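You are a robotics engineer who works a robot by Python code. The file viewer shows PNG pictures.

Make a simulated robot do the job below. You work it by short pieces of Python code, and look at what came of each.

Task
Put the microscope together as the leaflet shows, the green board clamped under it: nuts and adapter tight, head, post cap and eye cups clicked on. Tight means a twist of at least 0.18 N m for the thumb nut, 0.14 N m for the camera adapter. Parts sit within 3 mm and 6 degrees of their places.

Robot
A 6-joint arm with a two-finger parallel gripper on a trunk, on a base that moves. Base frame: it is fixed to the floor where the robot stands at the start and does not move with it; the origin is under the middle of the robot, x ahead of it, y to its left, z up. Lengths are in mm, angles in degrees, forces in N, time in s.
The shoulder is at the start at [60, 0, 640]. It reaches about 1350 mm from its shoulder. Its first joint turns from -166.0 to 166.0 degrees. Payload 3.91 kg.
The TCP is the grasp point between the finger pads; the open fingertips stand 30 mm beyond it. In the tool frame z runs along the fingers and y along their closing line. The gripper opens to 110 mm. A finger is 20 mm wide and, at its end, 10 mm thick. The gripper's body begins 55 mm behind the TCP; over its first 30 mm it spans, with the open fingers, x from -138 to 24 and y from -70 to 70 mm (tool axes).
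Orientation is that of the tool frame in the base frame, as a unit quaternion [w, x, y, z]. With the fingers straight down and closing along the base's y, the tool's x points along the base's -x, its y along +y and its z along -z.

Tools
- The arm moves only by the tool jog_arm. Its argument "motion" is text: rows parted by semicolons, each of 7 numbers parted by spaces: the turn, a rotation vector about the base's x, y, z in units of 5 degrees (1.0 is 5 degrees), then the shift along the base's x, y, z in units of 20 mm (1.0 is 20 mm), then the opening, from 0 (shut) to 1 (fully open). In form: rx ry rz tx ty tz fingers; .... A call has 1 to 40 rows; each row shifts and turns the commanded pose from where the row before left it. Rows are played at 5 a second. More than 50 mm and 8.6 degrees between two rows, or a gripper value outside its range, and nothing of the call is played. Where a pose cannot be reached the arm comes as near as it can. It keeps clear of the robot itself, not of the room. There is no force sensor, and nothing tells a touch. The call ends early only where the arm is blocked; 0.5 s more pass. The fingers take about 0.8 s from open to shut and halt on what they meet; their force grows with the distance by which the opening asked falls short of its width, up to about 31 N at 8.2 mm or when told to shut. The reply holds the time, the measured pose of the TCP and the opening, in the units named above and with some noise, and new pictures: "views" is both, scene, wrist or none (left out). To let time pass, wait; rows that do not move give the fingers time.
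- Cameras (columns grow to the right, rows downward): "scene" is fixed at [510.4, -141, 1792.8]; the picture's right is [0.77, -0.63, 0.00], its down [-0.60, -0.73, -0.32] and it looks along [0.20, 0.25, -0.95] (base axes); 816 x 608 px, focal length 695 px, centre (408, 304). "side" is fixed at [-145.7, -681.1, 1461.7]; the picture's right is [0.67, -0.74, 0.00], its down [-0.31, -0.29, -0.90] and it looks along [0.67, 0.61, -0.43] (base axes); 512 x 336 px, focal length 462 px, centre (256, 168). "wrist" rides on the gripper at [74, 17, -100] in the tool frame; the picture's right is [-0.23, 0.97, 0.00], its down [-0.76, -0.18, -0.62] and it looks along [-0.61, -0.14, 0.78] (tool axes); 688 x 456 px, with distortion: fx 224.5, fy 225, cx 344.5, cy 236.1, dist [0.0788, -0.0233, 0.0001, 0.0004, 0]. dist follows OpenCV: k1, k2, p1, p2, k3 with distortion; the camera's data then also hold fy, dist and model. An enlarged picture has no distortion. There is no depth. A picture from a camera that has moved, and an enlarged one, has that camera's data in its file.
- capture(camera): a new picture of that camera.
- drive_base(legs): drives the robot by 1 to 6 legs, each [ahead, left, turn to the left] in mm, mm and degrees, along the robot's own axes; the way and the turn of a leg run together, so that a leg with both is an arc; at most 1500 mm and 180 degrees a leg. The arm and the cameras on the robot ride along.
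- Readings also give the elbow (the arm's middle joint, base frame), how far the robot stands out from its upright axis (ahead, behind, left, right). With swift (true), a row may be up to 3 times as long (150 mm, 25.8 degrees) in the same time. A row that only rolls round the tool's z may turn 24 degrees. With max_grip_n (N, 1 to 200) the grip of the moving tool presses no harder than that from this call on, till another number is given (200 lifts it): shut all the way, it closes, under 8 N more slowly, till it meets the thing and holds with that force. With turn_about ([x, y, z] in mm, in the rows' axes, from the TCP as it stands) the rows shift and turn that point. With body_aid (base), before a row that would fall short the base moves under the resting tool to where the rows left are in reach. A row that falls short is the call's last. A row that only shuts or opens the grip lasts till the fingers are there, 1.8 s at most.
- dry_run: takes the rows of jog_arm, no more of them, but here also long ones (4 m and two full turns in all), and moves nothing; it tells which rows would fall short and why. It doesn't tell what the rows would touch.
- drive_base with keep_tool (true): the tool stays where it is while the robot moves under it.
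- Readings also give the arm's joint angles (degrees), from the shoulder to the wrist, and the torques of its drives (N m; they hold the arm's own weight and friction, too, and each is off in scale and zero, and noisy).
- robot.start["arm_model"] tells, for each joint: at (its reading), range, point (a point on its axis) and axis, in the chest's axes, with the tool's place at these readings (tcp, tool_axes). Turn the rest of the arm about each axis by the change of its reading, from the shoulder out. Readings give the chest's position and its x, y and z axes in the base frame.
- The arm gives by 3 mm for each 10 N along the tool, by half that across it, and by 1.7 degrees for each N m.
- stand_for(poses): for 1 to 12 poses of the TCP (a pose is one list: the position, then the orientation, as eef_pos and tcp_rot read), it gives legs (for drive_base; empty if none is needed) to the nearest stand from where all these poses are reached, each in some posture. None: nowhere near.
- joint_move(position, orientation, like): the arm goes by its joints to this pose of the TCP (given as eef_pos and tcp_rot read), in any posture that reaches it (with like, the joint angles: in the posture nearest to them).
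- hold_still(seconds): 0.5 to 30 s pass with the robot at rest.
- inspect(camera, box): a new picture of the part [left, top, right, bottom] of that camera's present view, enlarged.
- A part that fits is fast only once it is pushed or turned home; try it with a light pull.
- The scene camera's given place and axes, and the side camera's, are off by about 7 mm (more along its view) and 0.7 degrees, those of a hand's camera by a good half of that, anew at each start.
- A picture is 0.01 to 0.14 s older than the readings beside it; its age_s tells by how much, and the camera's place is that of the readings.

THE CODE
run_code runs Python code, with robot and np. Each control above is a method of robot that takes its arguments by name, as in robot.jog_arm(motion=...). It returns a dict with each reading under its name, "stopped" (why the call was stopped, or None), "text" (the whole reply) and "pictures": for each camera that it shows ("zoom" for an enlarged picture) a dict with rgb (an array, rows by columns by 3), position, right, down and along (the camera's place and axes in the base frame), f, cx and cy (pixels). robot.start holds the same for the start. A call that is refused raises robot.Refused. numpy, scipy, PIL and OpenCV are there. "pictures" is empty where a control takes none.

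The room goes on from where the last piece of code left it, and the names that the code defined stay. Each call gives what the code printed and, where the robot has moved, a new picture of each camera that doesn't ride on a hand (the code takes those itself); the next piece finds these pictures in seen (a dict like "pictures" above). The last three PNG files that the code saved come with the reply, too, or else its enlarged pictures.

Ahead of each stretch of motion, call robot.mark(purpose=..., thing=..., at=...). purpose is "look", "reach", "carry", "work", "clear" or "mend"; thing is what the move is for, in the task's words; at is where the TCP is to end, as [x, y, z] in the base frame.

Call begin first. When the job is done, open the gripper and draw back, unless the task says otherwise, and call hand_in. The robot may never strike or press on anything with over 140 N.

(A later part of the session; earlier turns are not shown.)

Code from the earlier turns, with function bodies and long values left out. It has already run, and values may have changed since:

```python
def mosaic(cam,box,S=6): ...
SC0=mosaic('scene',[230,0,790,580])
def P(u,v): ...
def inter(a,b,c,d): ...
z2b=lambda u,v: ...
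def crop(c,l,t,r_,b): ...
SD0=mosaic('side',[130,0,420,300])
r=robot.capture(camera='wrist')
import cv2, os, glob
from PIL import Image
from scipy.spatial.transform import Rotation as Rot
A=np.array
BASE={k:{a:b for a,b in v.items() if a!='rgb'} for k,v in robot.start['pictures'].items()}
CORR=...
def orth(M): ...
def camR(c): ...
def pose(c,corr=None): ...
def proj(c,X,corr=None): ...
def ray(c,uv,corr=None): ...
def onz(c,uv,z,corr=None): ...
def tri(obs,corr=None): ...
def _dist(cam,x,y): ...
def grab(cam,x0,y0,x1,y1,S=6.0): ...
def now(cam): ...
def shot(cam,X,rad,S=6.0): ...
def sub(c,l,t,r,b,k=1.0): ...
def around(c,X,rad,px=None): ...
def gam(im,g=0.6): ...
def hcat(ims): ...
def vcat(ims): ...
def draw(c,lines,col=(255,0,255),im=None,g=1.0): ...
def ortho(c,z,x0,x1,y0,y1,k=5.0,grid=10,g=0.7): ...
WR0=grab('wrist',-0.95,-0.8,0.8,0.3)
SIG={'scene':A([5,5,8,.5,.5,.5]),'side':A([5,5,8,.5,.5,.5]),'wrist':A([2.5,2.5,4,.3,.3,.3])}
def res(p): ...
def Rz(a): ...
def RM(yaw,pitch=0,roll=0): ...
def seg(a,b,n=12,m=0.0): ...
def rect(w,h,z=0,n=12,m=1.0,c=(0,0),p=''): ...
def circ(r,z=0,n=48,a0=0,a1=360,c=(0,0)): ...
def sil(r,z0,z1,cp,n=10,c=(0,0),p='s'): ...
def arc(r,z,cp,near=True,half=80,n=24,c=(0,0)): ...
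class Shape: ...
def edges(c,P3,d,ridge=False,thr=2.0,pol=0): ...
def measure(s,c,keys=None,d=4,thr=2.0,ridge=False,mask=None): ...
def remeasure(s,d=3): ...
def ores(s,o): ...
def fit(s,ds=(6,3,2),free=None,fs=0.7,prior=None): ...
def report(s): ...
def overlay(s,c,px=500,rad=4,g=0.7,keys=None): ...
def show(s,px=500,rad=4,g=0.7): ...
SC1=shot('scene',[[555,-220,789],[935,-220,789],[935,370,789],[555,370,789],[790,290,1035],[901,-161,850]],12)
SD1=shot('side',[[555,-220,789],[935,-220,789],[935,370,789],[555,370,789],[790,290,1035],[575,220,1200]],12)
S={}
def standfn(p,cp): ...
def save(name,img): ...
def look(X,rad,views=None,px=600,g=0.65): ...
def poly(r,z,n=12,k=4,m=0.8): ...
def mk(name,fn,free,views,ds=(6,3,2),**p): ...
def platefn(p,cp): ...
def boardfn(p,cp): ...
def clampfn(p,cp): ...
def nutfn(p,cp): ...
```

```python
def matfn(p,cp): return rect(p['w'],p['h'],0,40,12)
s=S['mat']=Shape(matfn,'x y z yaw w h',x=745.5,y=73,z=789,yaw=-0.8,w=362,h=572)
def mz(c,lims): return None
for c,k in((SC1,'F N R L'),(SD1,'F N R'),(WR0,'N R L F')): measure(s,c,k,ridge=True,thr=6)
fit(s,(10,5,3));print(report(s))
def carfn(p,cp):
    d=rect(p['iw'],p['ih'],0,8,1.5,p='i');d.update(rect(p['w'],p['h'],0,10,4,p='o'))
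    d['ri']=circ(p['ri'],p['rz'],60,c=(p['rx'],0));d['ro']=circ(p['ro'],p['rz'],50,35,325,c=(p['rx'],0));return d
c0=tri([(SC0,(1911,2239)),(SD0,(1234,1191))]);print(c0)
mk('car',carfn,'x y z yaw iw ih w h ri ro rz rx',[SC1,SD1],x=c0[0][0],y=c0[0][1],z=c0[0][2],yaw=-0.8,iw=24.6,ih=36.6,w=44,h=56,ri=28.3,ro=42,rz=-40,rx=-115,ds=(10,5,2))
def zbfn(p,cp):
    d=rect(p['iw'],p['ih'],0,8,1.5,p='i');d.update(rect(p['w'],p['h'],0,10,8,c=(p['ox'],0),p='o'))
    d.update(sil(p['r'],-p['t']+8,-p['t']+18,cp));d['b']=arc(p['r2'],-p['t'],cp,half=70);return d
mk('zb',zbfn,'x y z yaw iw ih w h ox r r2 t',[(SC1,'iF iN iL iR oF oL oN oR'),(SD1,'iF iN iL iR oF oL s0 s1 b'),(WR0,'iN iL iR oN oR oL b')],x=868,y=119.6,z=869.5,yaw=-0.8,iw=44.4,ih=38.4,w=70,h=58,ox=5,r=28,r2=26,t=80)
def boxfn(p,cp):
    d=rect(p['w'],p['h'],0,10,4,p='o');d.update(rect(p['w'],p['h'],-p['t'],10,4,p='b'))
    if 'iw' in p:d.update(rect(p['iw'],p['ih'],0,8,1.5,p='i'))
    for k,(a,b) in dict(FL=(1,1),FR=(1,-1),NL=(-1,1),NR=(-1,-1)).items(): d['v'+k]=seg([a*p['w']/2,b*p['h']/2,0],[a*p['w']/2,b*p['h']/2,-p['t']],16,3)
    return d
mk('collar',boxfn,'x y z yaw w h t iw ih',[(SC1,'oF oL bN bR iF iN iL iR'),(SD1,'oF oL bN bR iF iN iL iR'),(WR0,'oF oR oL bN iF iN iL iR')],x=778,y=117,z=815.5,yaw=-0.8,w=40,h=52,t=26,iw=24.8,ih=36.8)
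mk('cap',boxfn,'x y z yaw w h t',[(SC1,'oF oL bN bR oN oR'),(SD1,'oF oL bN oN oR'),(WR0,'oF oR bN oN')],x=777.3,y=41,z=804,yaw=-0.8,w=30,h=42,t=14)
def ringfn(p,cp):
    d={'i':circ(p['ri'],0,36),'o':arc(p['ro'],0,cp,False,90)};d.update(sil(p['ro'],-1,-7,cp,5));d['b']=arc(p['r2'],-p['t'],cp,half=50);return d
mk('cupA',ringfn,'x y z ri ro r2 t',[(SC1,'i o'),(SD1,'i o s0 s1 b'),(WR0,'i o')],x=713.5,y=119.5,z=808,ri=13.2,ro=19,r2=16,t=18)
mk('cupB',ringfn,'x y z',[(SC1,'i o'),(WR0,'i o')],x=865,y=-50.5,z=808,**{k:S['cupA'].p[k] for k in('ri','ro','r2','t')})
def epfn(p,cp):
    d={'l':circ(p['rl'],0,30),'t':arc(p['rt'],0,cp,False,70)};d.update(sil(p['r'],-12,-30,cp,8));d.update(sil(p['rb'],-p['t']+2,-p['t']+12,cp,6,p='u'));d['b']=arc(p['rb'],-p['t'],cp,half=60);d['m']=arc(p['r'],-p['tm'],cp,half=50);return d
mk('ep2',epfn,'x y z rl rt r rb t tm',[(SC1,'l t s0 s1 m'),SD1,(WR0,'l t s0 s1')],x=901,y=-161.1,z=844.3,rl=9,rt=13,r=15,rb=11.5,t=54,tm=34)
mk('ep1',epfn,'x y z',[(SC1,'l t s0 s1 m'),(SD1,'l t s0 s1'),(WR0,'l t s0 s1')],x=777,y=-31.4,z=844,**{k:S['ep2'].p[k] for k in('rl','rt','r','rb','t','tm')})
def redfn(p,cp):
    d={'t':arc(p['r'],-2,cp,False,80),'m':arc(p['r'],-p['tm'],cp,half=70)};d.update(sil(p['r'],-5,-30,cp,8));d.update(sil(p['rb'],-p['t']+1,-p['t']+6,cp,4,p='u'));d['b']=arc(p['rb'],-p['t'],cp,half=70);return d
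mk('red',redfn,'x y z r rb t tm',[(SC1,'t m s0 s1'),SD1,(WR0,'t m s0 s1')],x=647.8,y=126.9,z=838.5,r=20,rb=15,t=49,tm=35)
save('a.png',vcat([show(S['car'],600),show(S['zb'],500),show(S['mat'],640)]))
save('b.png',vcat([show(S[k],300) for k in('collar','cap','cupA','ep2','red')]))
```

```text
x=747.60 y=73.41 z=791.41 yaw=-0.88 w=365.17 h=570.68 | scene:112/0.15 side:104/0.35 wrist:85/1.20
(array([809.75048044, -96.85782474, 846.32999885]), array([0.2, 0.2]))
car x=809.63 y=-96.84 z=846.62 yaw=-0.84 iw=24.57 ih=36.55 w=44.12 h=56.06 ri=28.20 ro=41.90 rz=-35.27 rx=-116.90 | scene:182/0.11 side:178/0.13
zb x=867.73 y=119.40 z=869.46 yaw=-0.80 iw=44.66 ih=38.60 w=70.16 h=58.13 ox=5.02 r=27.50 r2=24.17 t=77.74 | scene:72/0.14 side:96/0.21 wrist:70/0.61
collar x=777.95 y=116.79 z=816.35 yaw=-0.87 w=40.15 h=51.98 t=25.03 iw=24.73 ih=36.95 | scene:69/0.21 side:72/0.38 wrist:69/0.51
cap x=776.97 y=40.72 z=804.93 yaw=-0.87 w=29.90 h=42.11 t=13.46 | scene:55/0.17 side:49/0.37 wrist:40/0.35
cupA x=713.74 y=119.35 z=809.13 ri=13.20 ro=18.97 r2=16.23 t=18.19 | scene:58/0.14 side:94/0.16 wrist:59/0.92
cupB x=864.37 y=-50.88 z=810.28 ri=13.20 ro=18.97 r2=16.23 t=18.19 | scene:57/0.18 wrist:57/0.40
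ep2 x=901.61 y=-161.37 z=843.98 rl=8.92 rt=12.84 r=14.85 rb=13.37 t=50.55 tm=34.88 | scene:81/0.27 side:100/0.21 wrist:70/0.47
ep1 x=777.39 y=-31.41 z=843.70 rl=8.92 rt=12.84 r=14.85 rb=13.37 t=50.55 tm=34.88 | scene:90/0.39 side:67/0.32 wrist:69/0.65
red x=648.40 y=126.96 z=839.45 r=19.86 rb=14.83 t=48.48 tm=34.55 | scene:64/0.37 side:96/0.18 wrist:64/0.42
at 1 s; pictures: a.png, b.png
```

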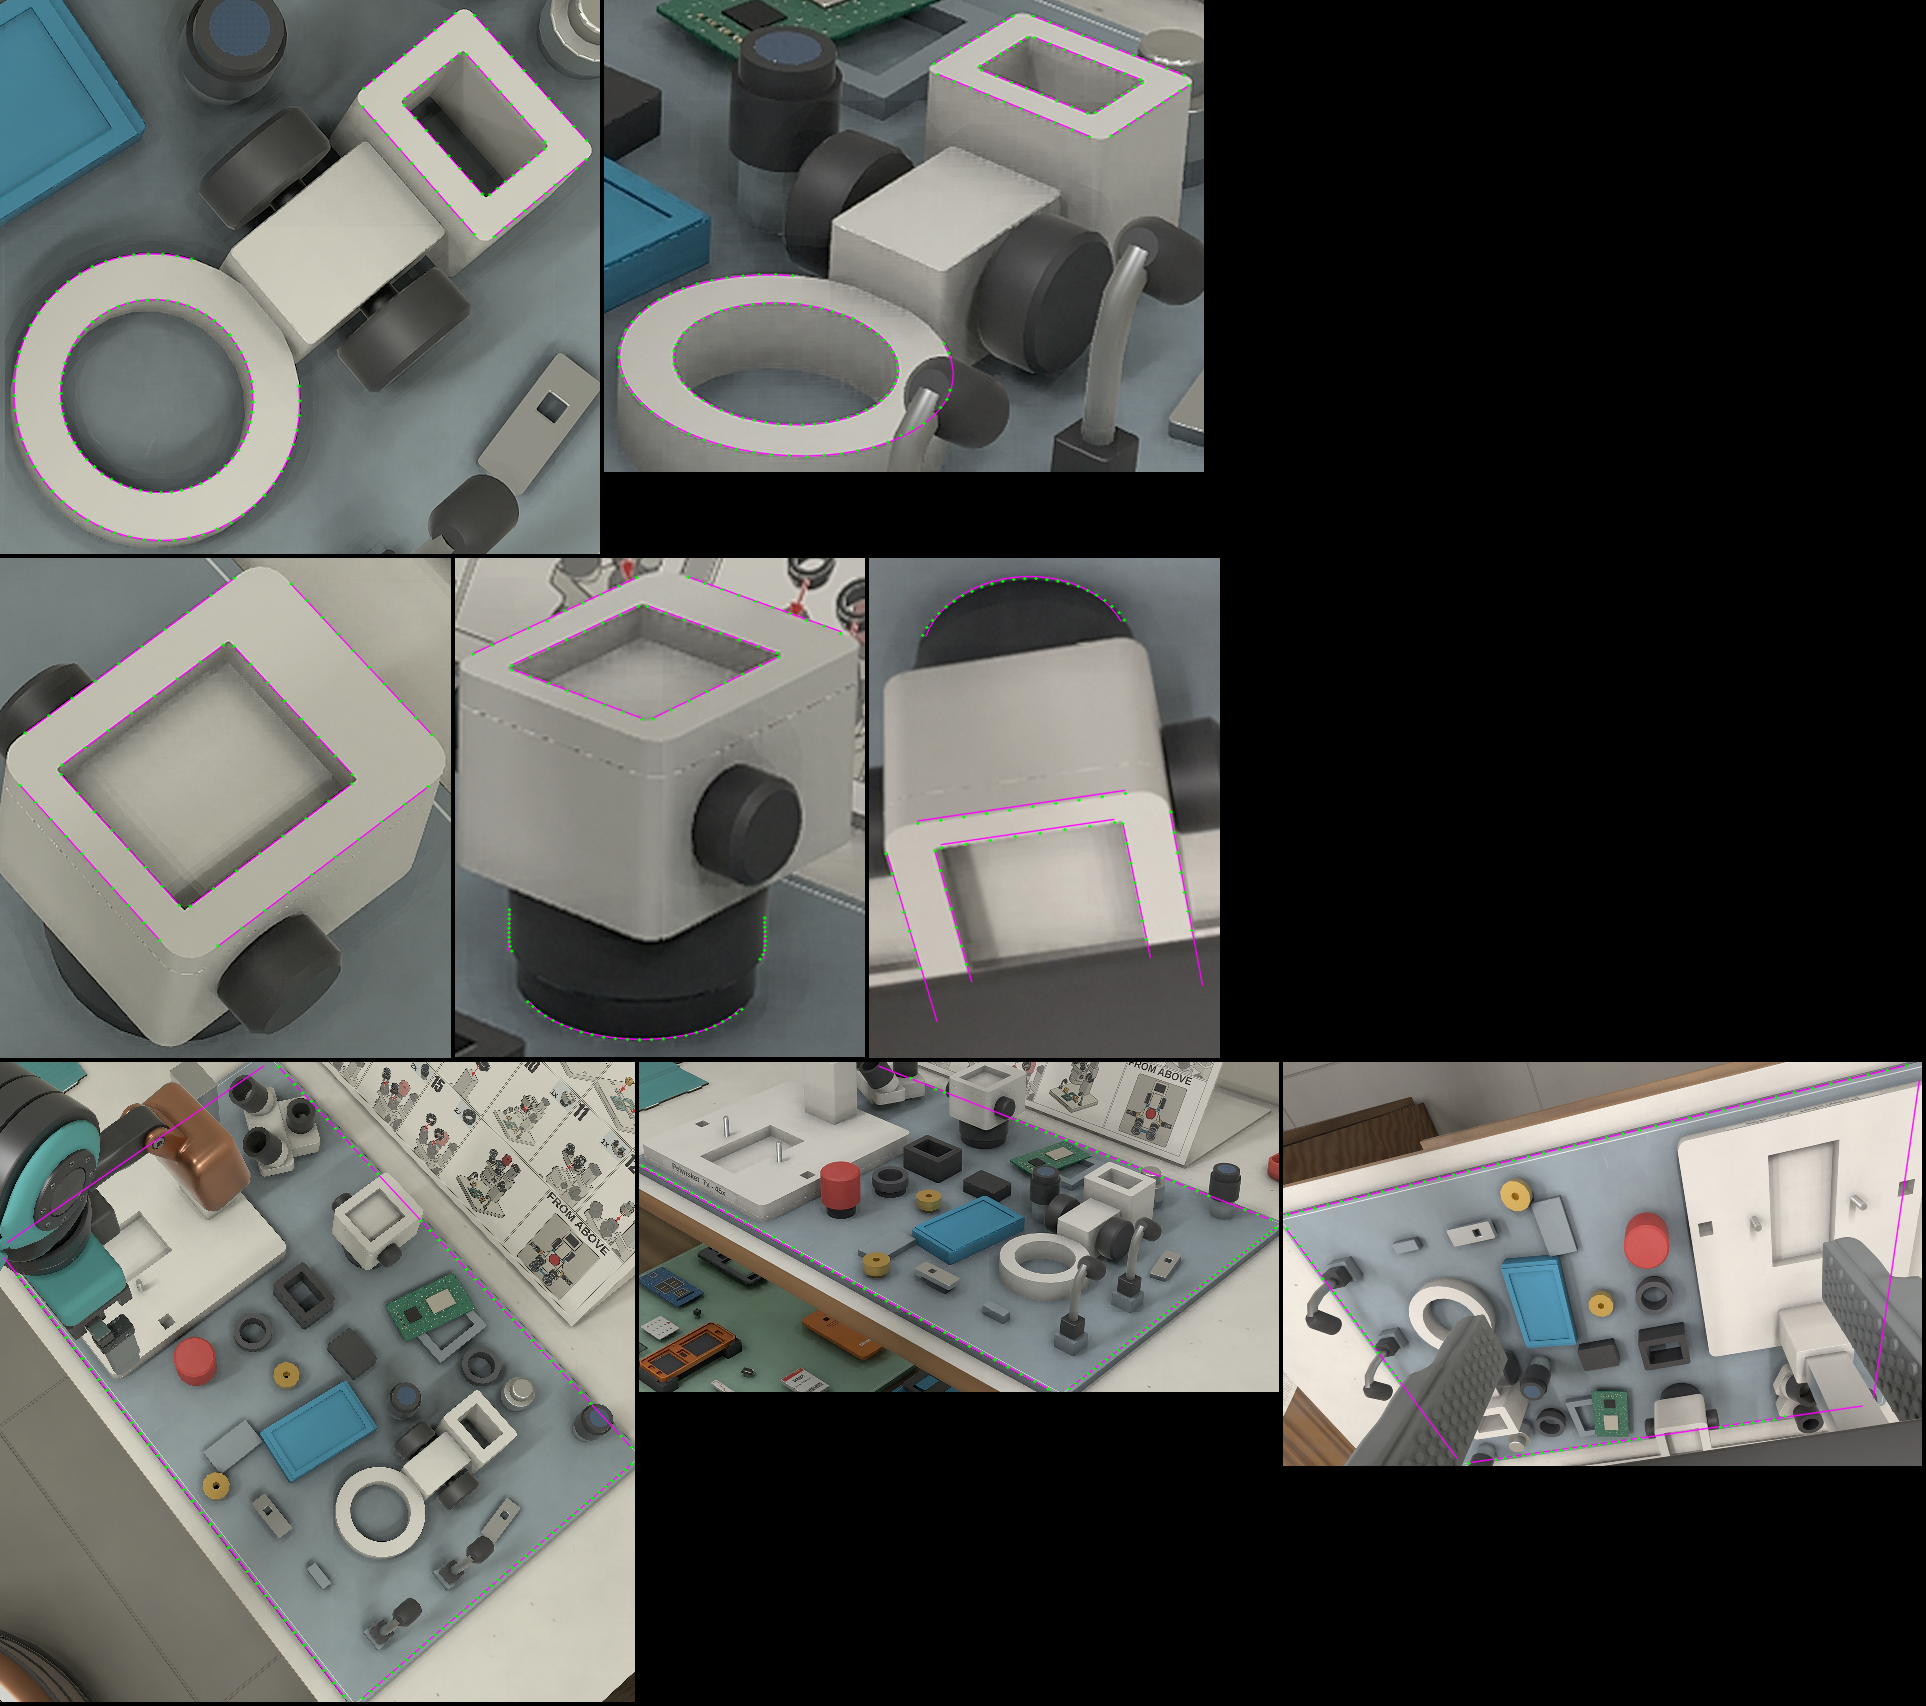

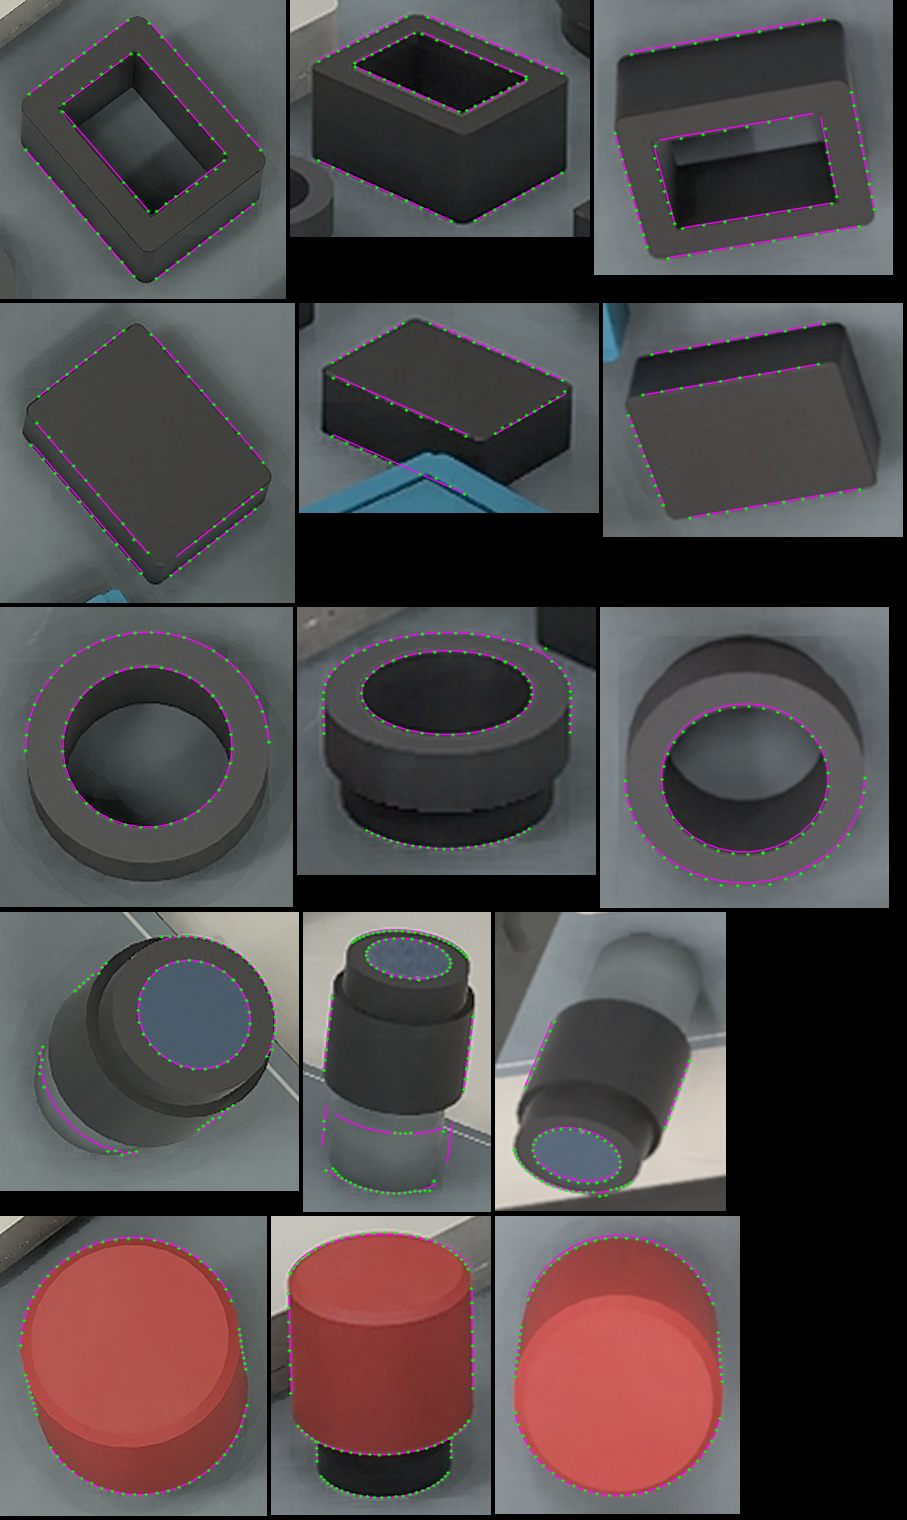

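```python
s=S['mat'];s.p.update(x=749.3,y=73.3,z=791.2,w=362.4,h=570.6);fit(s,(4,3,2));print(report(s))
for k in('ep1','ep2'):
    s=S[k];s.p.update(rb=11.5,t=52.8,tm=32)
    s.obs=[];measure(s,SC1,'l t');measure(s,SD1,'l s0 s1' + (' m b u0 u1' if k=='ep2' else ''));measure(s,WR0,'l s0 s1');fit(s,(4,2));print(report(s))
lib3=r'''
from scipy.sparse import lil_matrix
def pose(c,corr=None):
    k=(CORR if corr is None else corr)[c['name']]
    if 'k' in c: k=k+c['k']
    if '_R' not in c: c['_R']=camR(c)
    R=c['_R']
    return c['position']+R@k[:3], R@Rot.from_rotvec(np.radians(k[3:])).as_matrix()
def BA(names,wv=(),sv=(0.15,0.15,0.15,.04,.04,.04),it=8,fs=0.5,cams=('scene','side','wrist'),extra=None):
    """Gauss-Newton over camera offsets, per-view jitter and shapes"""
    blocks=[(n,o) for n in names for o in S[n].obs]
    var=[('cam',c,i) for c in cams for i in range(6)]
    for j,c in enumerate(wv):
        c.setdefault('k',np.zeros(6));var+=[('view',j,i) for i in range(6)]
    for n in names: var+=[('sh',n,k) for k in S[n].free]
    def get(v): return CORR[v[1]][v[2]] if v[0]=='cam' else wv[v[1]]['k'][v[2]] if v[0]=='view' else S[v[1]].p[v[2]]
    def put(v,x):
        if v[0]=='cam': CORR[v[1]][v[2]]=x
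        elif v[0]=='view': wv[v[1]]['k'][v[2]]=x
        else: S[v[1]].p[v[2]]=x
    def dep(v,n,o): return o['c']['name']==v[1] if v[0]=='cam' else (o['c'].get('k') is wv[v[1]]['k']) if v[0]=='view' else n==v[1]
    for t in range(it):
        N=len(var);H=np.zeros((N,N));g=np.zeros(N);cost=0;allr=[]
        for n,o in blocks:
            r=ores(S[n],o)
            if not len(r): continue
            ii=[i for i,v in enumerate(var) if dep(v,n,o)];J=np.zeros((len(r),len(ii)))
            for a,i in enumerate(ii):
                x=get(var[i]);put(var[i],x+1e-3);J[:,a]=(ores(S[n],o)-r)/1e-3;put(var[i],x)
            w=1/(1+(r/fs)**2)/0.6**2/max(1,len(r)/25)
            H[np.ix_(ii,ii)]+=J.T@(J*w[:,None]);g[ii]+=J.T@(w*r);allr.append(r)
        for i,v in enumerate(var):
            if v[0]=='sh':
                pr=getattr(S[v[1]],'prior',{}).get(v[2])
                if pr: H[i,i]+=1/pr[1]**2;g[i]+=(get(v)-pr[0])/pr[1]**2
                else: H[i,i]+=1e-2
            else:
                sg=SIG[v[1]][v[2]] if v[0]=='cam' else sv[v[2]]
                H[i,i]+=1/sg**2;g[i]+=get(v)/sg**2
        d=-np.linalg.solve(H,g)
        for v,x in zip(var,d): put(v,get(v)+x)
    print('median resid px',np.median(abs(np.concatenate(allr))).round(3),'last step',abs(d).max().round(3))
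    sd=np.sqrt(np.diag(np.linalg.inv(H)))
    for i,c in enumerate(cams): print(c,CORR[c].round(2),'+-',sd[6*i:6*i+6].round(2))
    for c in wv: print('  jitter',c['k'].round(2))
'''
open('lib3.py','w').write(lib3);exec(lib3)
import time;t0=time.time()
CAL=['stand','mat','plate','cl1','nutA','nutB','car','zb','collar','cap','cupA','ep1','ep2','red']
BA(CAL,it=5)
for n in CAL: remeasure(S[n],2)
BA(CAL,it=4)
for n in CAL: print(n,report(S[n]))
print(time.time()-t0)
```

```text
x=749.15 y=73.05 z=791.24 yaw=-0.86 w=362.18 h=570.00 | scene:111/0.16 side:104/0.45 wrist:80/1.49
x=777.38 y=-31.39 z=843.70 rl=8.92 rt=12.84 r=14.85 rb=11.50 t=52.80 tm=32.00 | scene:54/0.22 side:44/0.22 wrist:45/0.65
x=901.57 y=-161.40 z=844.07 rl=8.91 rt=12.85 r=14.85 rb=11.36 t=51.87 tm=30.33 | scene:54/0.16 side:97/0.10 wrist:46/0.58
median resid px 0.094 last step 0.07
scene [ 4.54  1.01 -5.54  0.44  0.08  0.27] +- [1.92 1.86 2.65 0.06 0.08 0.16]
side [-2.54 -0.96  3.05 -0.33 -0.15  0.15] +- [3.27 1.85 3.2  0.03 0.15 0.08]
wrist [ 0.23 -0.7   0.3   0.2  -0.02 -0.26] +- [1.68 1.68 2.08 0.03 0.11 0.14]
median resid px 0.092 last step 0.018
scene [ 4.56  0.94 -5.77  0.43  0.08  0.27] +- [1.92 1.86 2.65 0.06 0.08 0.16]
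side [-2.55 -0.92  2.68 -0.33 -0.14  0.15] +- [3.27 1.85 3.2  0.03 0.15 0.08]
wrist [ 0.23 -0.74  0.27  0.2  -0.03 -0.26] +- [1.68 1.68 2.08 0.03 0.11 0.14]
stand x=653.01 y=266.37 z=810.79 yaw=-0.88 pw=100.45 ph=56.55 sw=12.50 sy=85.99 bw=219.95 bh=200.07 bx=34.99 | scene:58/0.05 side:132/0.07 wrist:162/0.15
mat x=746.79 y=72.96 z=790.80 yaw=-0.90 w=361.62 h=570.10 | scene:111/0.04 side:104/0.04 wrist:86/0.12
plate x=697.39 y=1.56 z=806.03 yaw=-7.75 iw=81.22 ih=44.92 w=99.79 h=56.01 t1=1.41 t=15.28 rw=91.31 | scene:112/0.11 side:83/0.08 wrist:111/0.09
cl1 x=610.39 y=-26.93 z=804.73 yaw=-90.86 w=42.03 h=16.05 ox=6.03 hw=6.74 | scene:56/0.05 side:56/0.17 wrist:56/0.04
nutA x=587.39 y=22.08 z=806.77 yaw=0.11 r=13.02 hr=3.31 | scene:72/0.06 side:72/0.12 wrist:72/0.06
nutB x=708.81 y=63.49 z=806.82 yaw=-0.86 r=13.02 hr=3.29 | scene:72/0.06 side:72/0.09 wrist:72/0.07
car x=807.58 y=-96.95 z=845.81 yaw=-0.86 iw=24.53 ih=36.54 w=44.04 h=56.05 ri=28.19 ro=41.88 rz=-35.00 rx=-116.97 | scene:182/0.10 side:178/0.08
zb x=865.65 y=119.06 z=868.83 yaw=-0.91 iw=44.54 ih=38.54 w=70.00 h=58.03 ox=5.00 r=27.51 r2=25.47 t=76.68 | scene:72/0.04 side:96/0.14 wrist:70/0.15
collar x=775.69 y=116.50 z=815.77 yaw=-0.86 w=39.99 h=51.98 t=24.86 iw=24.70 ih=36.98 | scene:69/0.19 side:72/0.11 wrist:69/0.28
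cap x=774.47 y=40.49 z=804.37 yaw=-0.87 w=30.11 h=42.09 t=13.39 | scene:54/0.06 side:49/0.14 wrist:40/0.12
cupA x=711.62 y=119.13 z=808.78 ri=13.18 ro=18.93 r2=16.23 t=18.07 | scene:57/0.09 side:94/0.09 wrist:59/0.09
ep1 x=775.31 y=-31.55 z=843.00 rl=8.92 rt=12.84 r=14.85 rb=11.50 t=52.80 tm=32.00 | scene:54/0.14 side:44/0.18 wrist:46/0.23
ep2 x=899.36 y=-161.58 z=842.94 rl=8.92 rt=12.89 r=14.80 rb=11.45 t=51.60 tm=30.17 | scene:54/0.12 side:97/0.11 wrist:46/0.09
red x=646.38 y=126.78 z=838.73 r=19.90 rb=14.82 t=47.92 tm=33.92 | scene:64/0.12 side:96/0.13 wrist:64/0.14
3.136427879333496
at 1 s; pictures: none, as the robot has not moved
```

```python
def qR(q): return Rot.from_quat([q[1],q[2],q[3],q[0]]).as_matrix()
R0=np.diag([-1.,1,-1])
w=BASE['wrist'];Rt=qR(robot.start['tcp_rot'])
Rm=Rt.T@camR(w);tm=Rt.T@(w['position']-A(robot.start['eef_pos']));print(Rm.T.round(4),tm)
Rt=qR(r['tcp_rot']) if 'tcp_rot' in r else Rt
print(Rt.T@camR(WR0),Rt.T@(WR0['position']-A([575.2,146.1,1099.4])))
TCP0=(A([575.2,146.1,1099.4]),Rt)
def fing(g):
    L=[]
    for s in(1,-1):
        y=s*g/2
        L+=[A([[10,y,-40],[10,y,30],[-10,y,30],[-10,y,-40]]),A([[10,y,30],[10,y+s*10,30],[-10,y+s*10,30],[-10,y,30]]),A([[10,y+s*10,30],[10,y+s*10,0]]),A([[-10,y+s*10,30],[-10,y+s*10,0]])]
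    return L
def T(tcp,L): return [l@tcp[1].T+tcp[0] for l in L]
L=T(TCP0,fing(109.8))
v1=around(WR0,T(TCP0,[A([0,58,15.])])[0],30,650);v2=around(WR0,T(TCP0,[A([0,-58,15.])])[0],30,650)
v3=around(SD1,TCP0[0],90,650)
save('a.png',hcat([draw(v,L,g=0.7) for v in(v1,v2,v3)]))
HS=shot('side',TCP0[0]+[0,0,90],190);HC=shot('scene',TCP0[0]+[30,0,80],150)
save('b.png',hcat([draw(HS,L,g=.7),draw(sub(HC,0,0,HC['rgb'].shape[1],HC['rgb'].shape[0],0.5),L,g=.7)]))
```

```text
[[-2.270e-01  9.739e-01  2.000e-04]
 [-7.608e-01 -1.772e-01 -6.243e-01]
 [-6.079e-01 -1.419e-01  7.812e-01]] [  73.5018532    17.8        -100.85319815]
[[-2.27032436e-01 -7.61460537e-01 -6.07152472e-01]
 [ 9.73886773e-01 -1.76929887e-01 -1.42268647e-01]
 [ 9.08542011e-04 -6.23597359e-01  7.81745169e-01]] [  73.4018534    17.9        -100.85339815]
at 1 s; pictures: a.png, b.png
```

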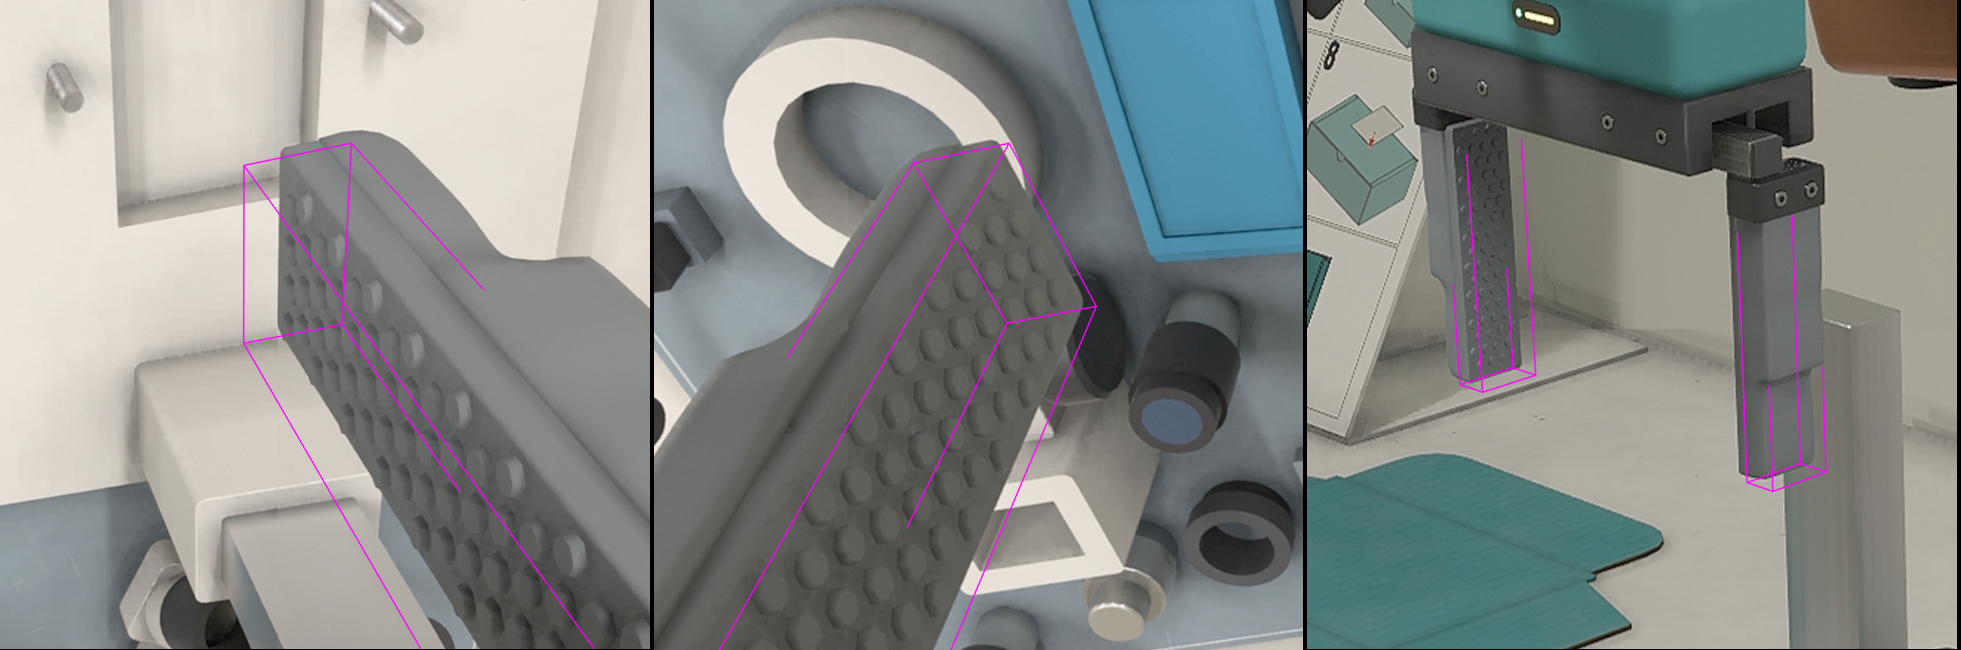

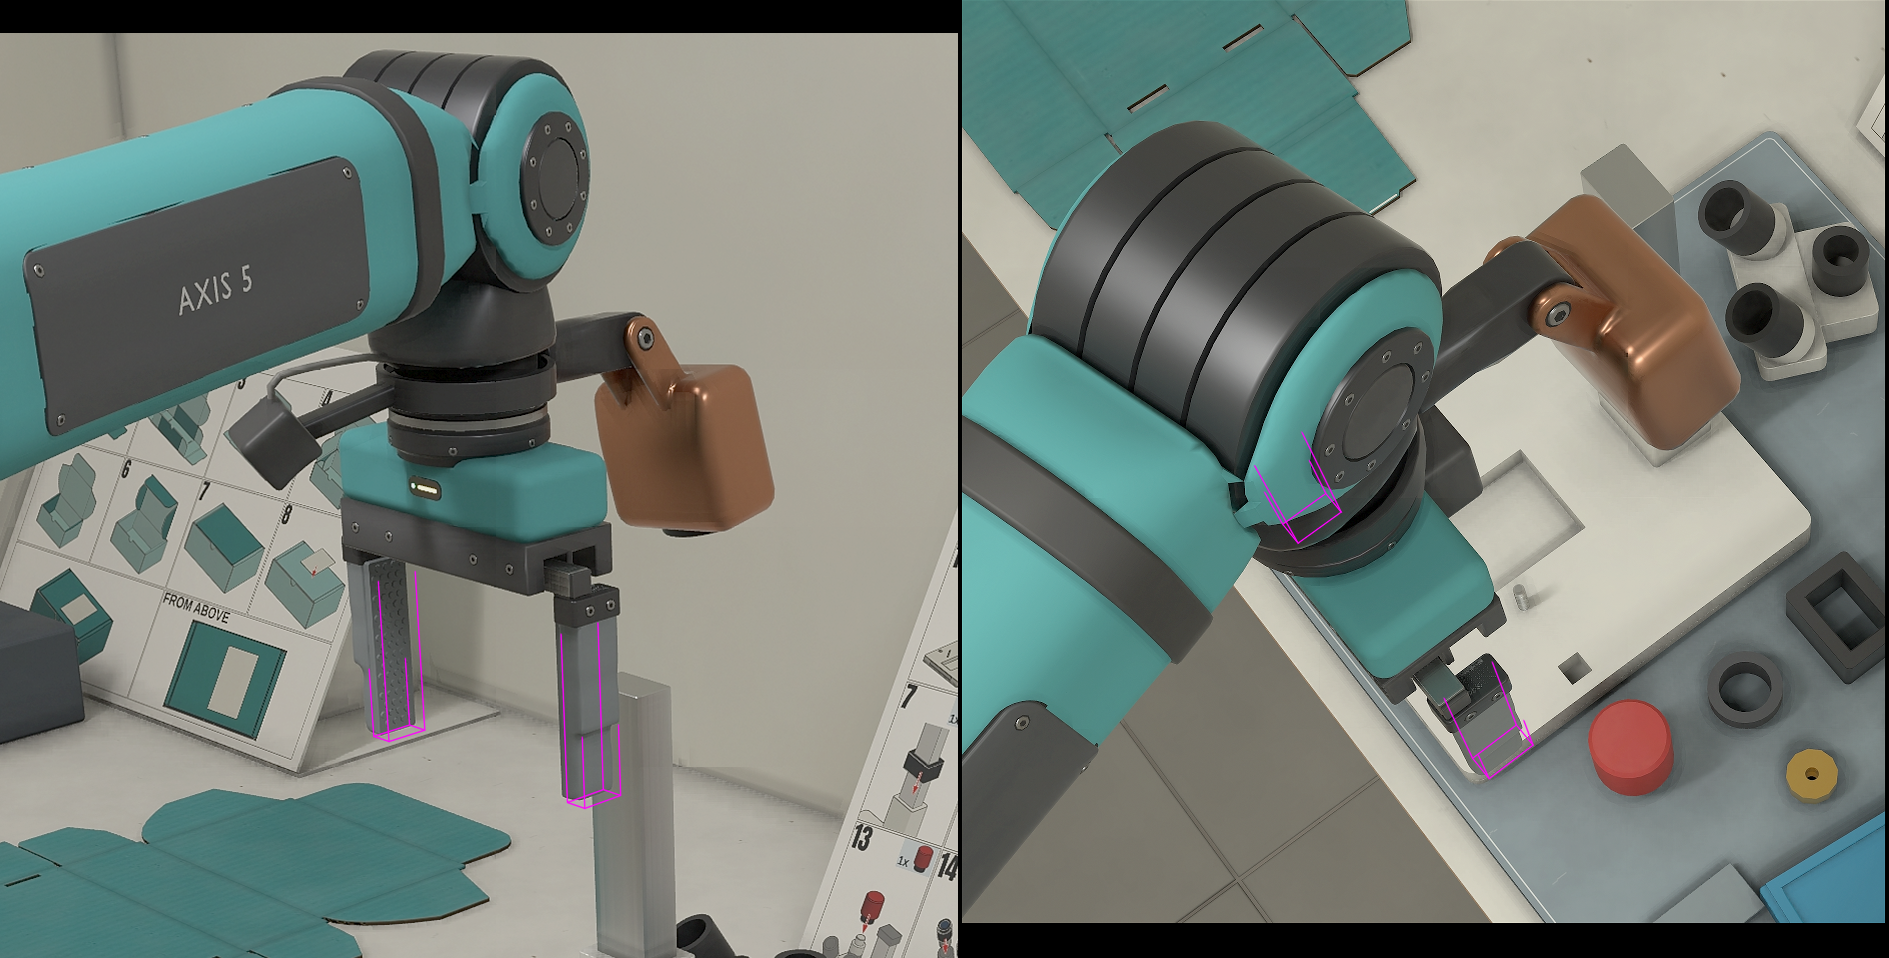

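```python
WH=grab('wrist',-1.25,-0.45,1.35,0.75);WH['tcp']=TCP0;HS['tcp']=TCP0;HC['tcp']=TCP0
body=[A([[24,-70,-55],[24,70,-55]]),A([[24,70,-55],[24,70,-75]]),A([[24,-70,-55],[24,-70,-75]]),A([[24,-70,-55],[-24,-70,-55]])]
v=sub(WH,0,0,WH['rgb'].shape[1],WH['rgb'].shape[0],0.55)
save('a.png',draw(v,T(TCP0,fing(109.8)+body),g=.7))
v=sub(HS,320,460,660,830,4)
save('b.png',draw(v,T(TCP0,body),g=.6))
```

```text
at 1 s; pictures: a.png, b.png
```

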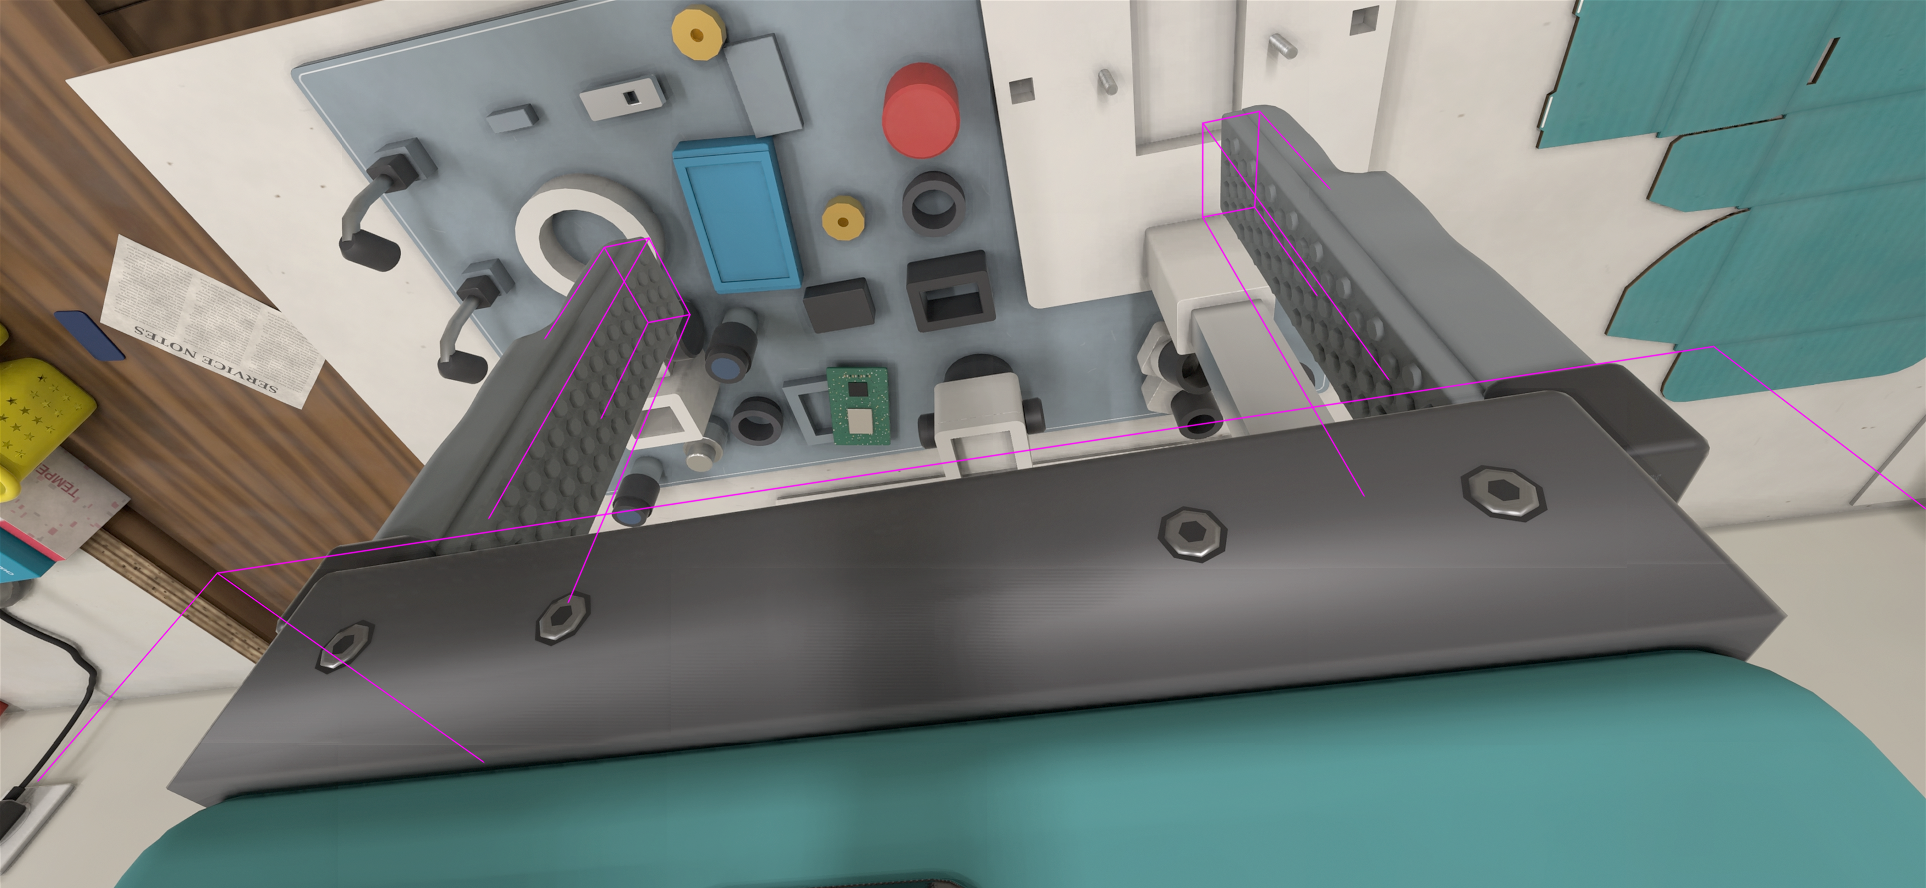

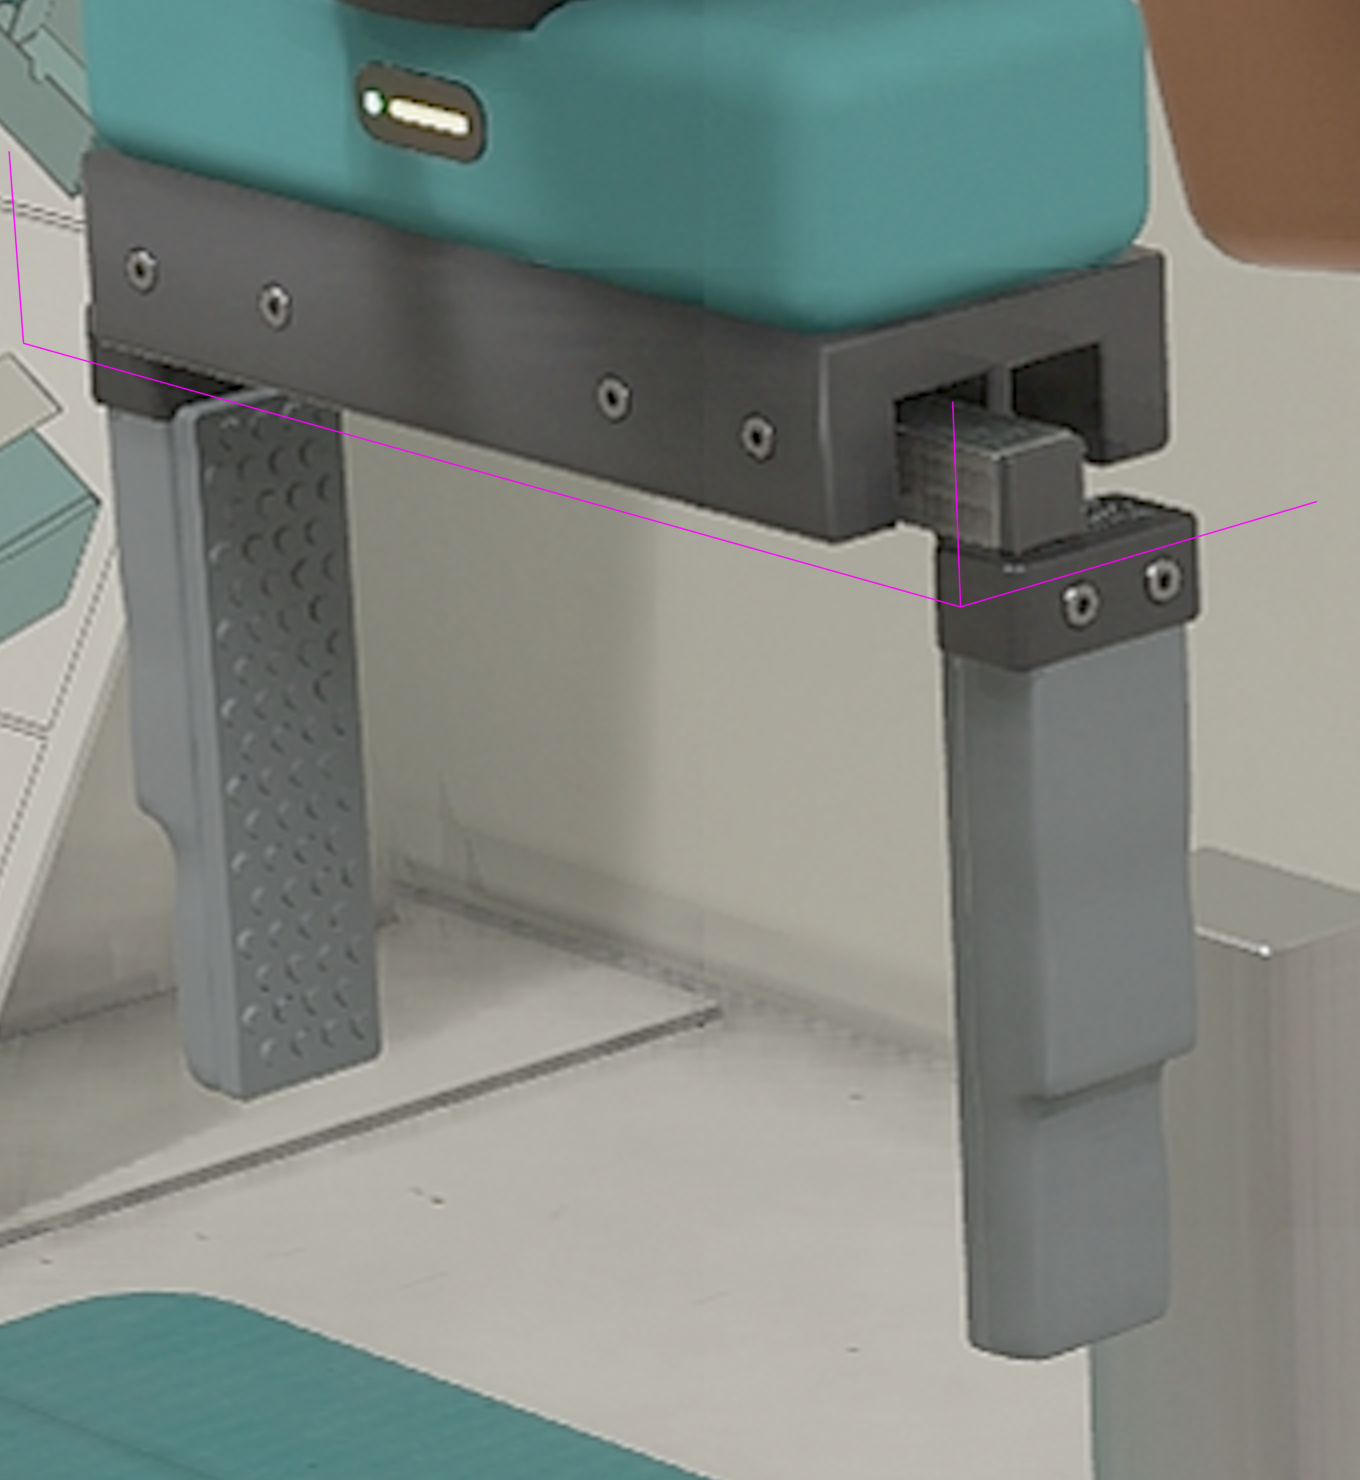

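```python
def tl(X,tcp=TCP0): return (X-tcp[0])@tcp[1]
hs=lambda u,v:(320+u/4,460+v/4); wh=lambda u,v:(u/0.55,v/0.55)
for a,b in (((1504,491),(141,270)),((1192,532),(275,305)),((562,617),(613,398)),((345,644),(758,438)),((1556,391),(95,337)),((323,574),(833,541)),((1222,115),(244,1099)),((1221,209),(381,1055))):
    X,e=tri([(WH,wh(*a)),(HS,hs(*b))]);print(tl(X).round(2),e)
```

```text
[ 25.9   47.71 -66.98] [0.07 0.07]
[ 25.97  26.84 -67.1 ] [0.13 0.13]
[ 25.87 -23.59 -67.08] [0. 0.]
[ 25.86 -44.34 -66.98] [0.04 0.04]
[ 25.62  56.16 -58.52] [0.01 0.01]
[ 25.17 -53.57 -58.39] [0.12 0.12]
[12.21 57.32 26.96] [0.06 0.06]
[-7.03 57.49 26.98] [0.03 0.03]
at 1 s; pictures: none, as the robot has not moved
```

```python
def handfn(p,cp):
    d={}
    g=p['g']/2;pw=p['pw']
    for k,s in(('p',1),('m',-1)):
        d[k+'tip']=seg([-7,s*g,30],[7,s*g,30],10)
        d[k+'back']=seg([-pw,s*g,27],[-pw,s*g,-5],12)
        d[k+'top']=seg([pw,s*(g+1),30],[pw,s*(g+3.5),30],5)
        d[k+'end']=seg([p['bx'],s*p['by'],p['bz']-3],[p['bx'],s*p['by'],p['bz']-16],8)
        for j in '12':
            t=np.radians(np.linspace(0,360,16));d[k+'s'+j]=np.stack([np.full(16,p['sx']),s*p['s'+j]+p['sr']*np.cos(t),p['sz']+p['sr']*np.sin(t)],1)
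    d['bot']=seg([p['bx'],-40,p['bz']],[p['bx'],40,p['bz']],20)
    return d
H=S['hand']=Shape(handfn,'x y z g pw bx by bz sx s1 s2 sr sz',x=2.4,y=1.65,z=-3,g=111,pw=9.7,bx=23,by=55,bz=-55.4,sx=23.5,s1=25.2,s2=46,sr=1.05,sz=-64);H.tool=True
measure(H,WH,'ptip mtip pback mback ptop mtop pend mend bot ps1 ps2 ms1 ms2');measure(H,HS,'ptip pback bot')
fit(H,(8,4,2),prior=dict(x=1,y=1,z=1));print(report(H))
save('a.png',overlay(H,WH,1900));save('b.png',overlay(H,HS,900,keys='ptip pback bot ps1 ps2 ms1 ms2 ptop'))
```

```text
x=2.51 y=1.66 z=-2.65 g=111.64 pw=9.74 bx=22.57 by=55.51 bz=-55.35 sx=23.40 s1=25.30 s2=46.12 sr=0.91 sz=-64.26 | wrist:146/0.57 side:41/0.06
at 1 s; pictures: a.png, b.png
```

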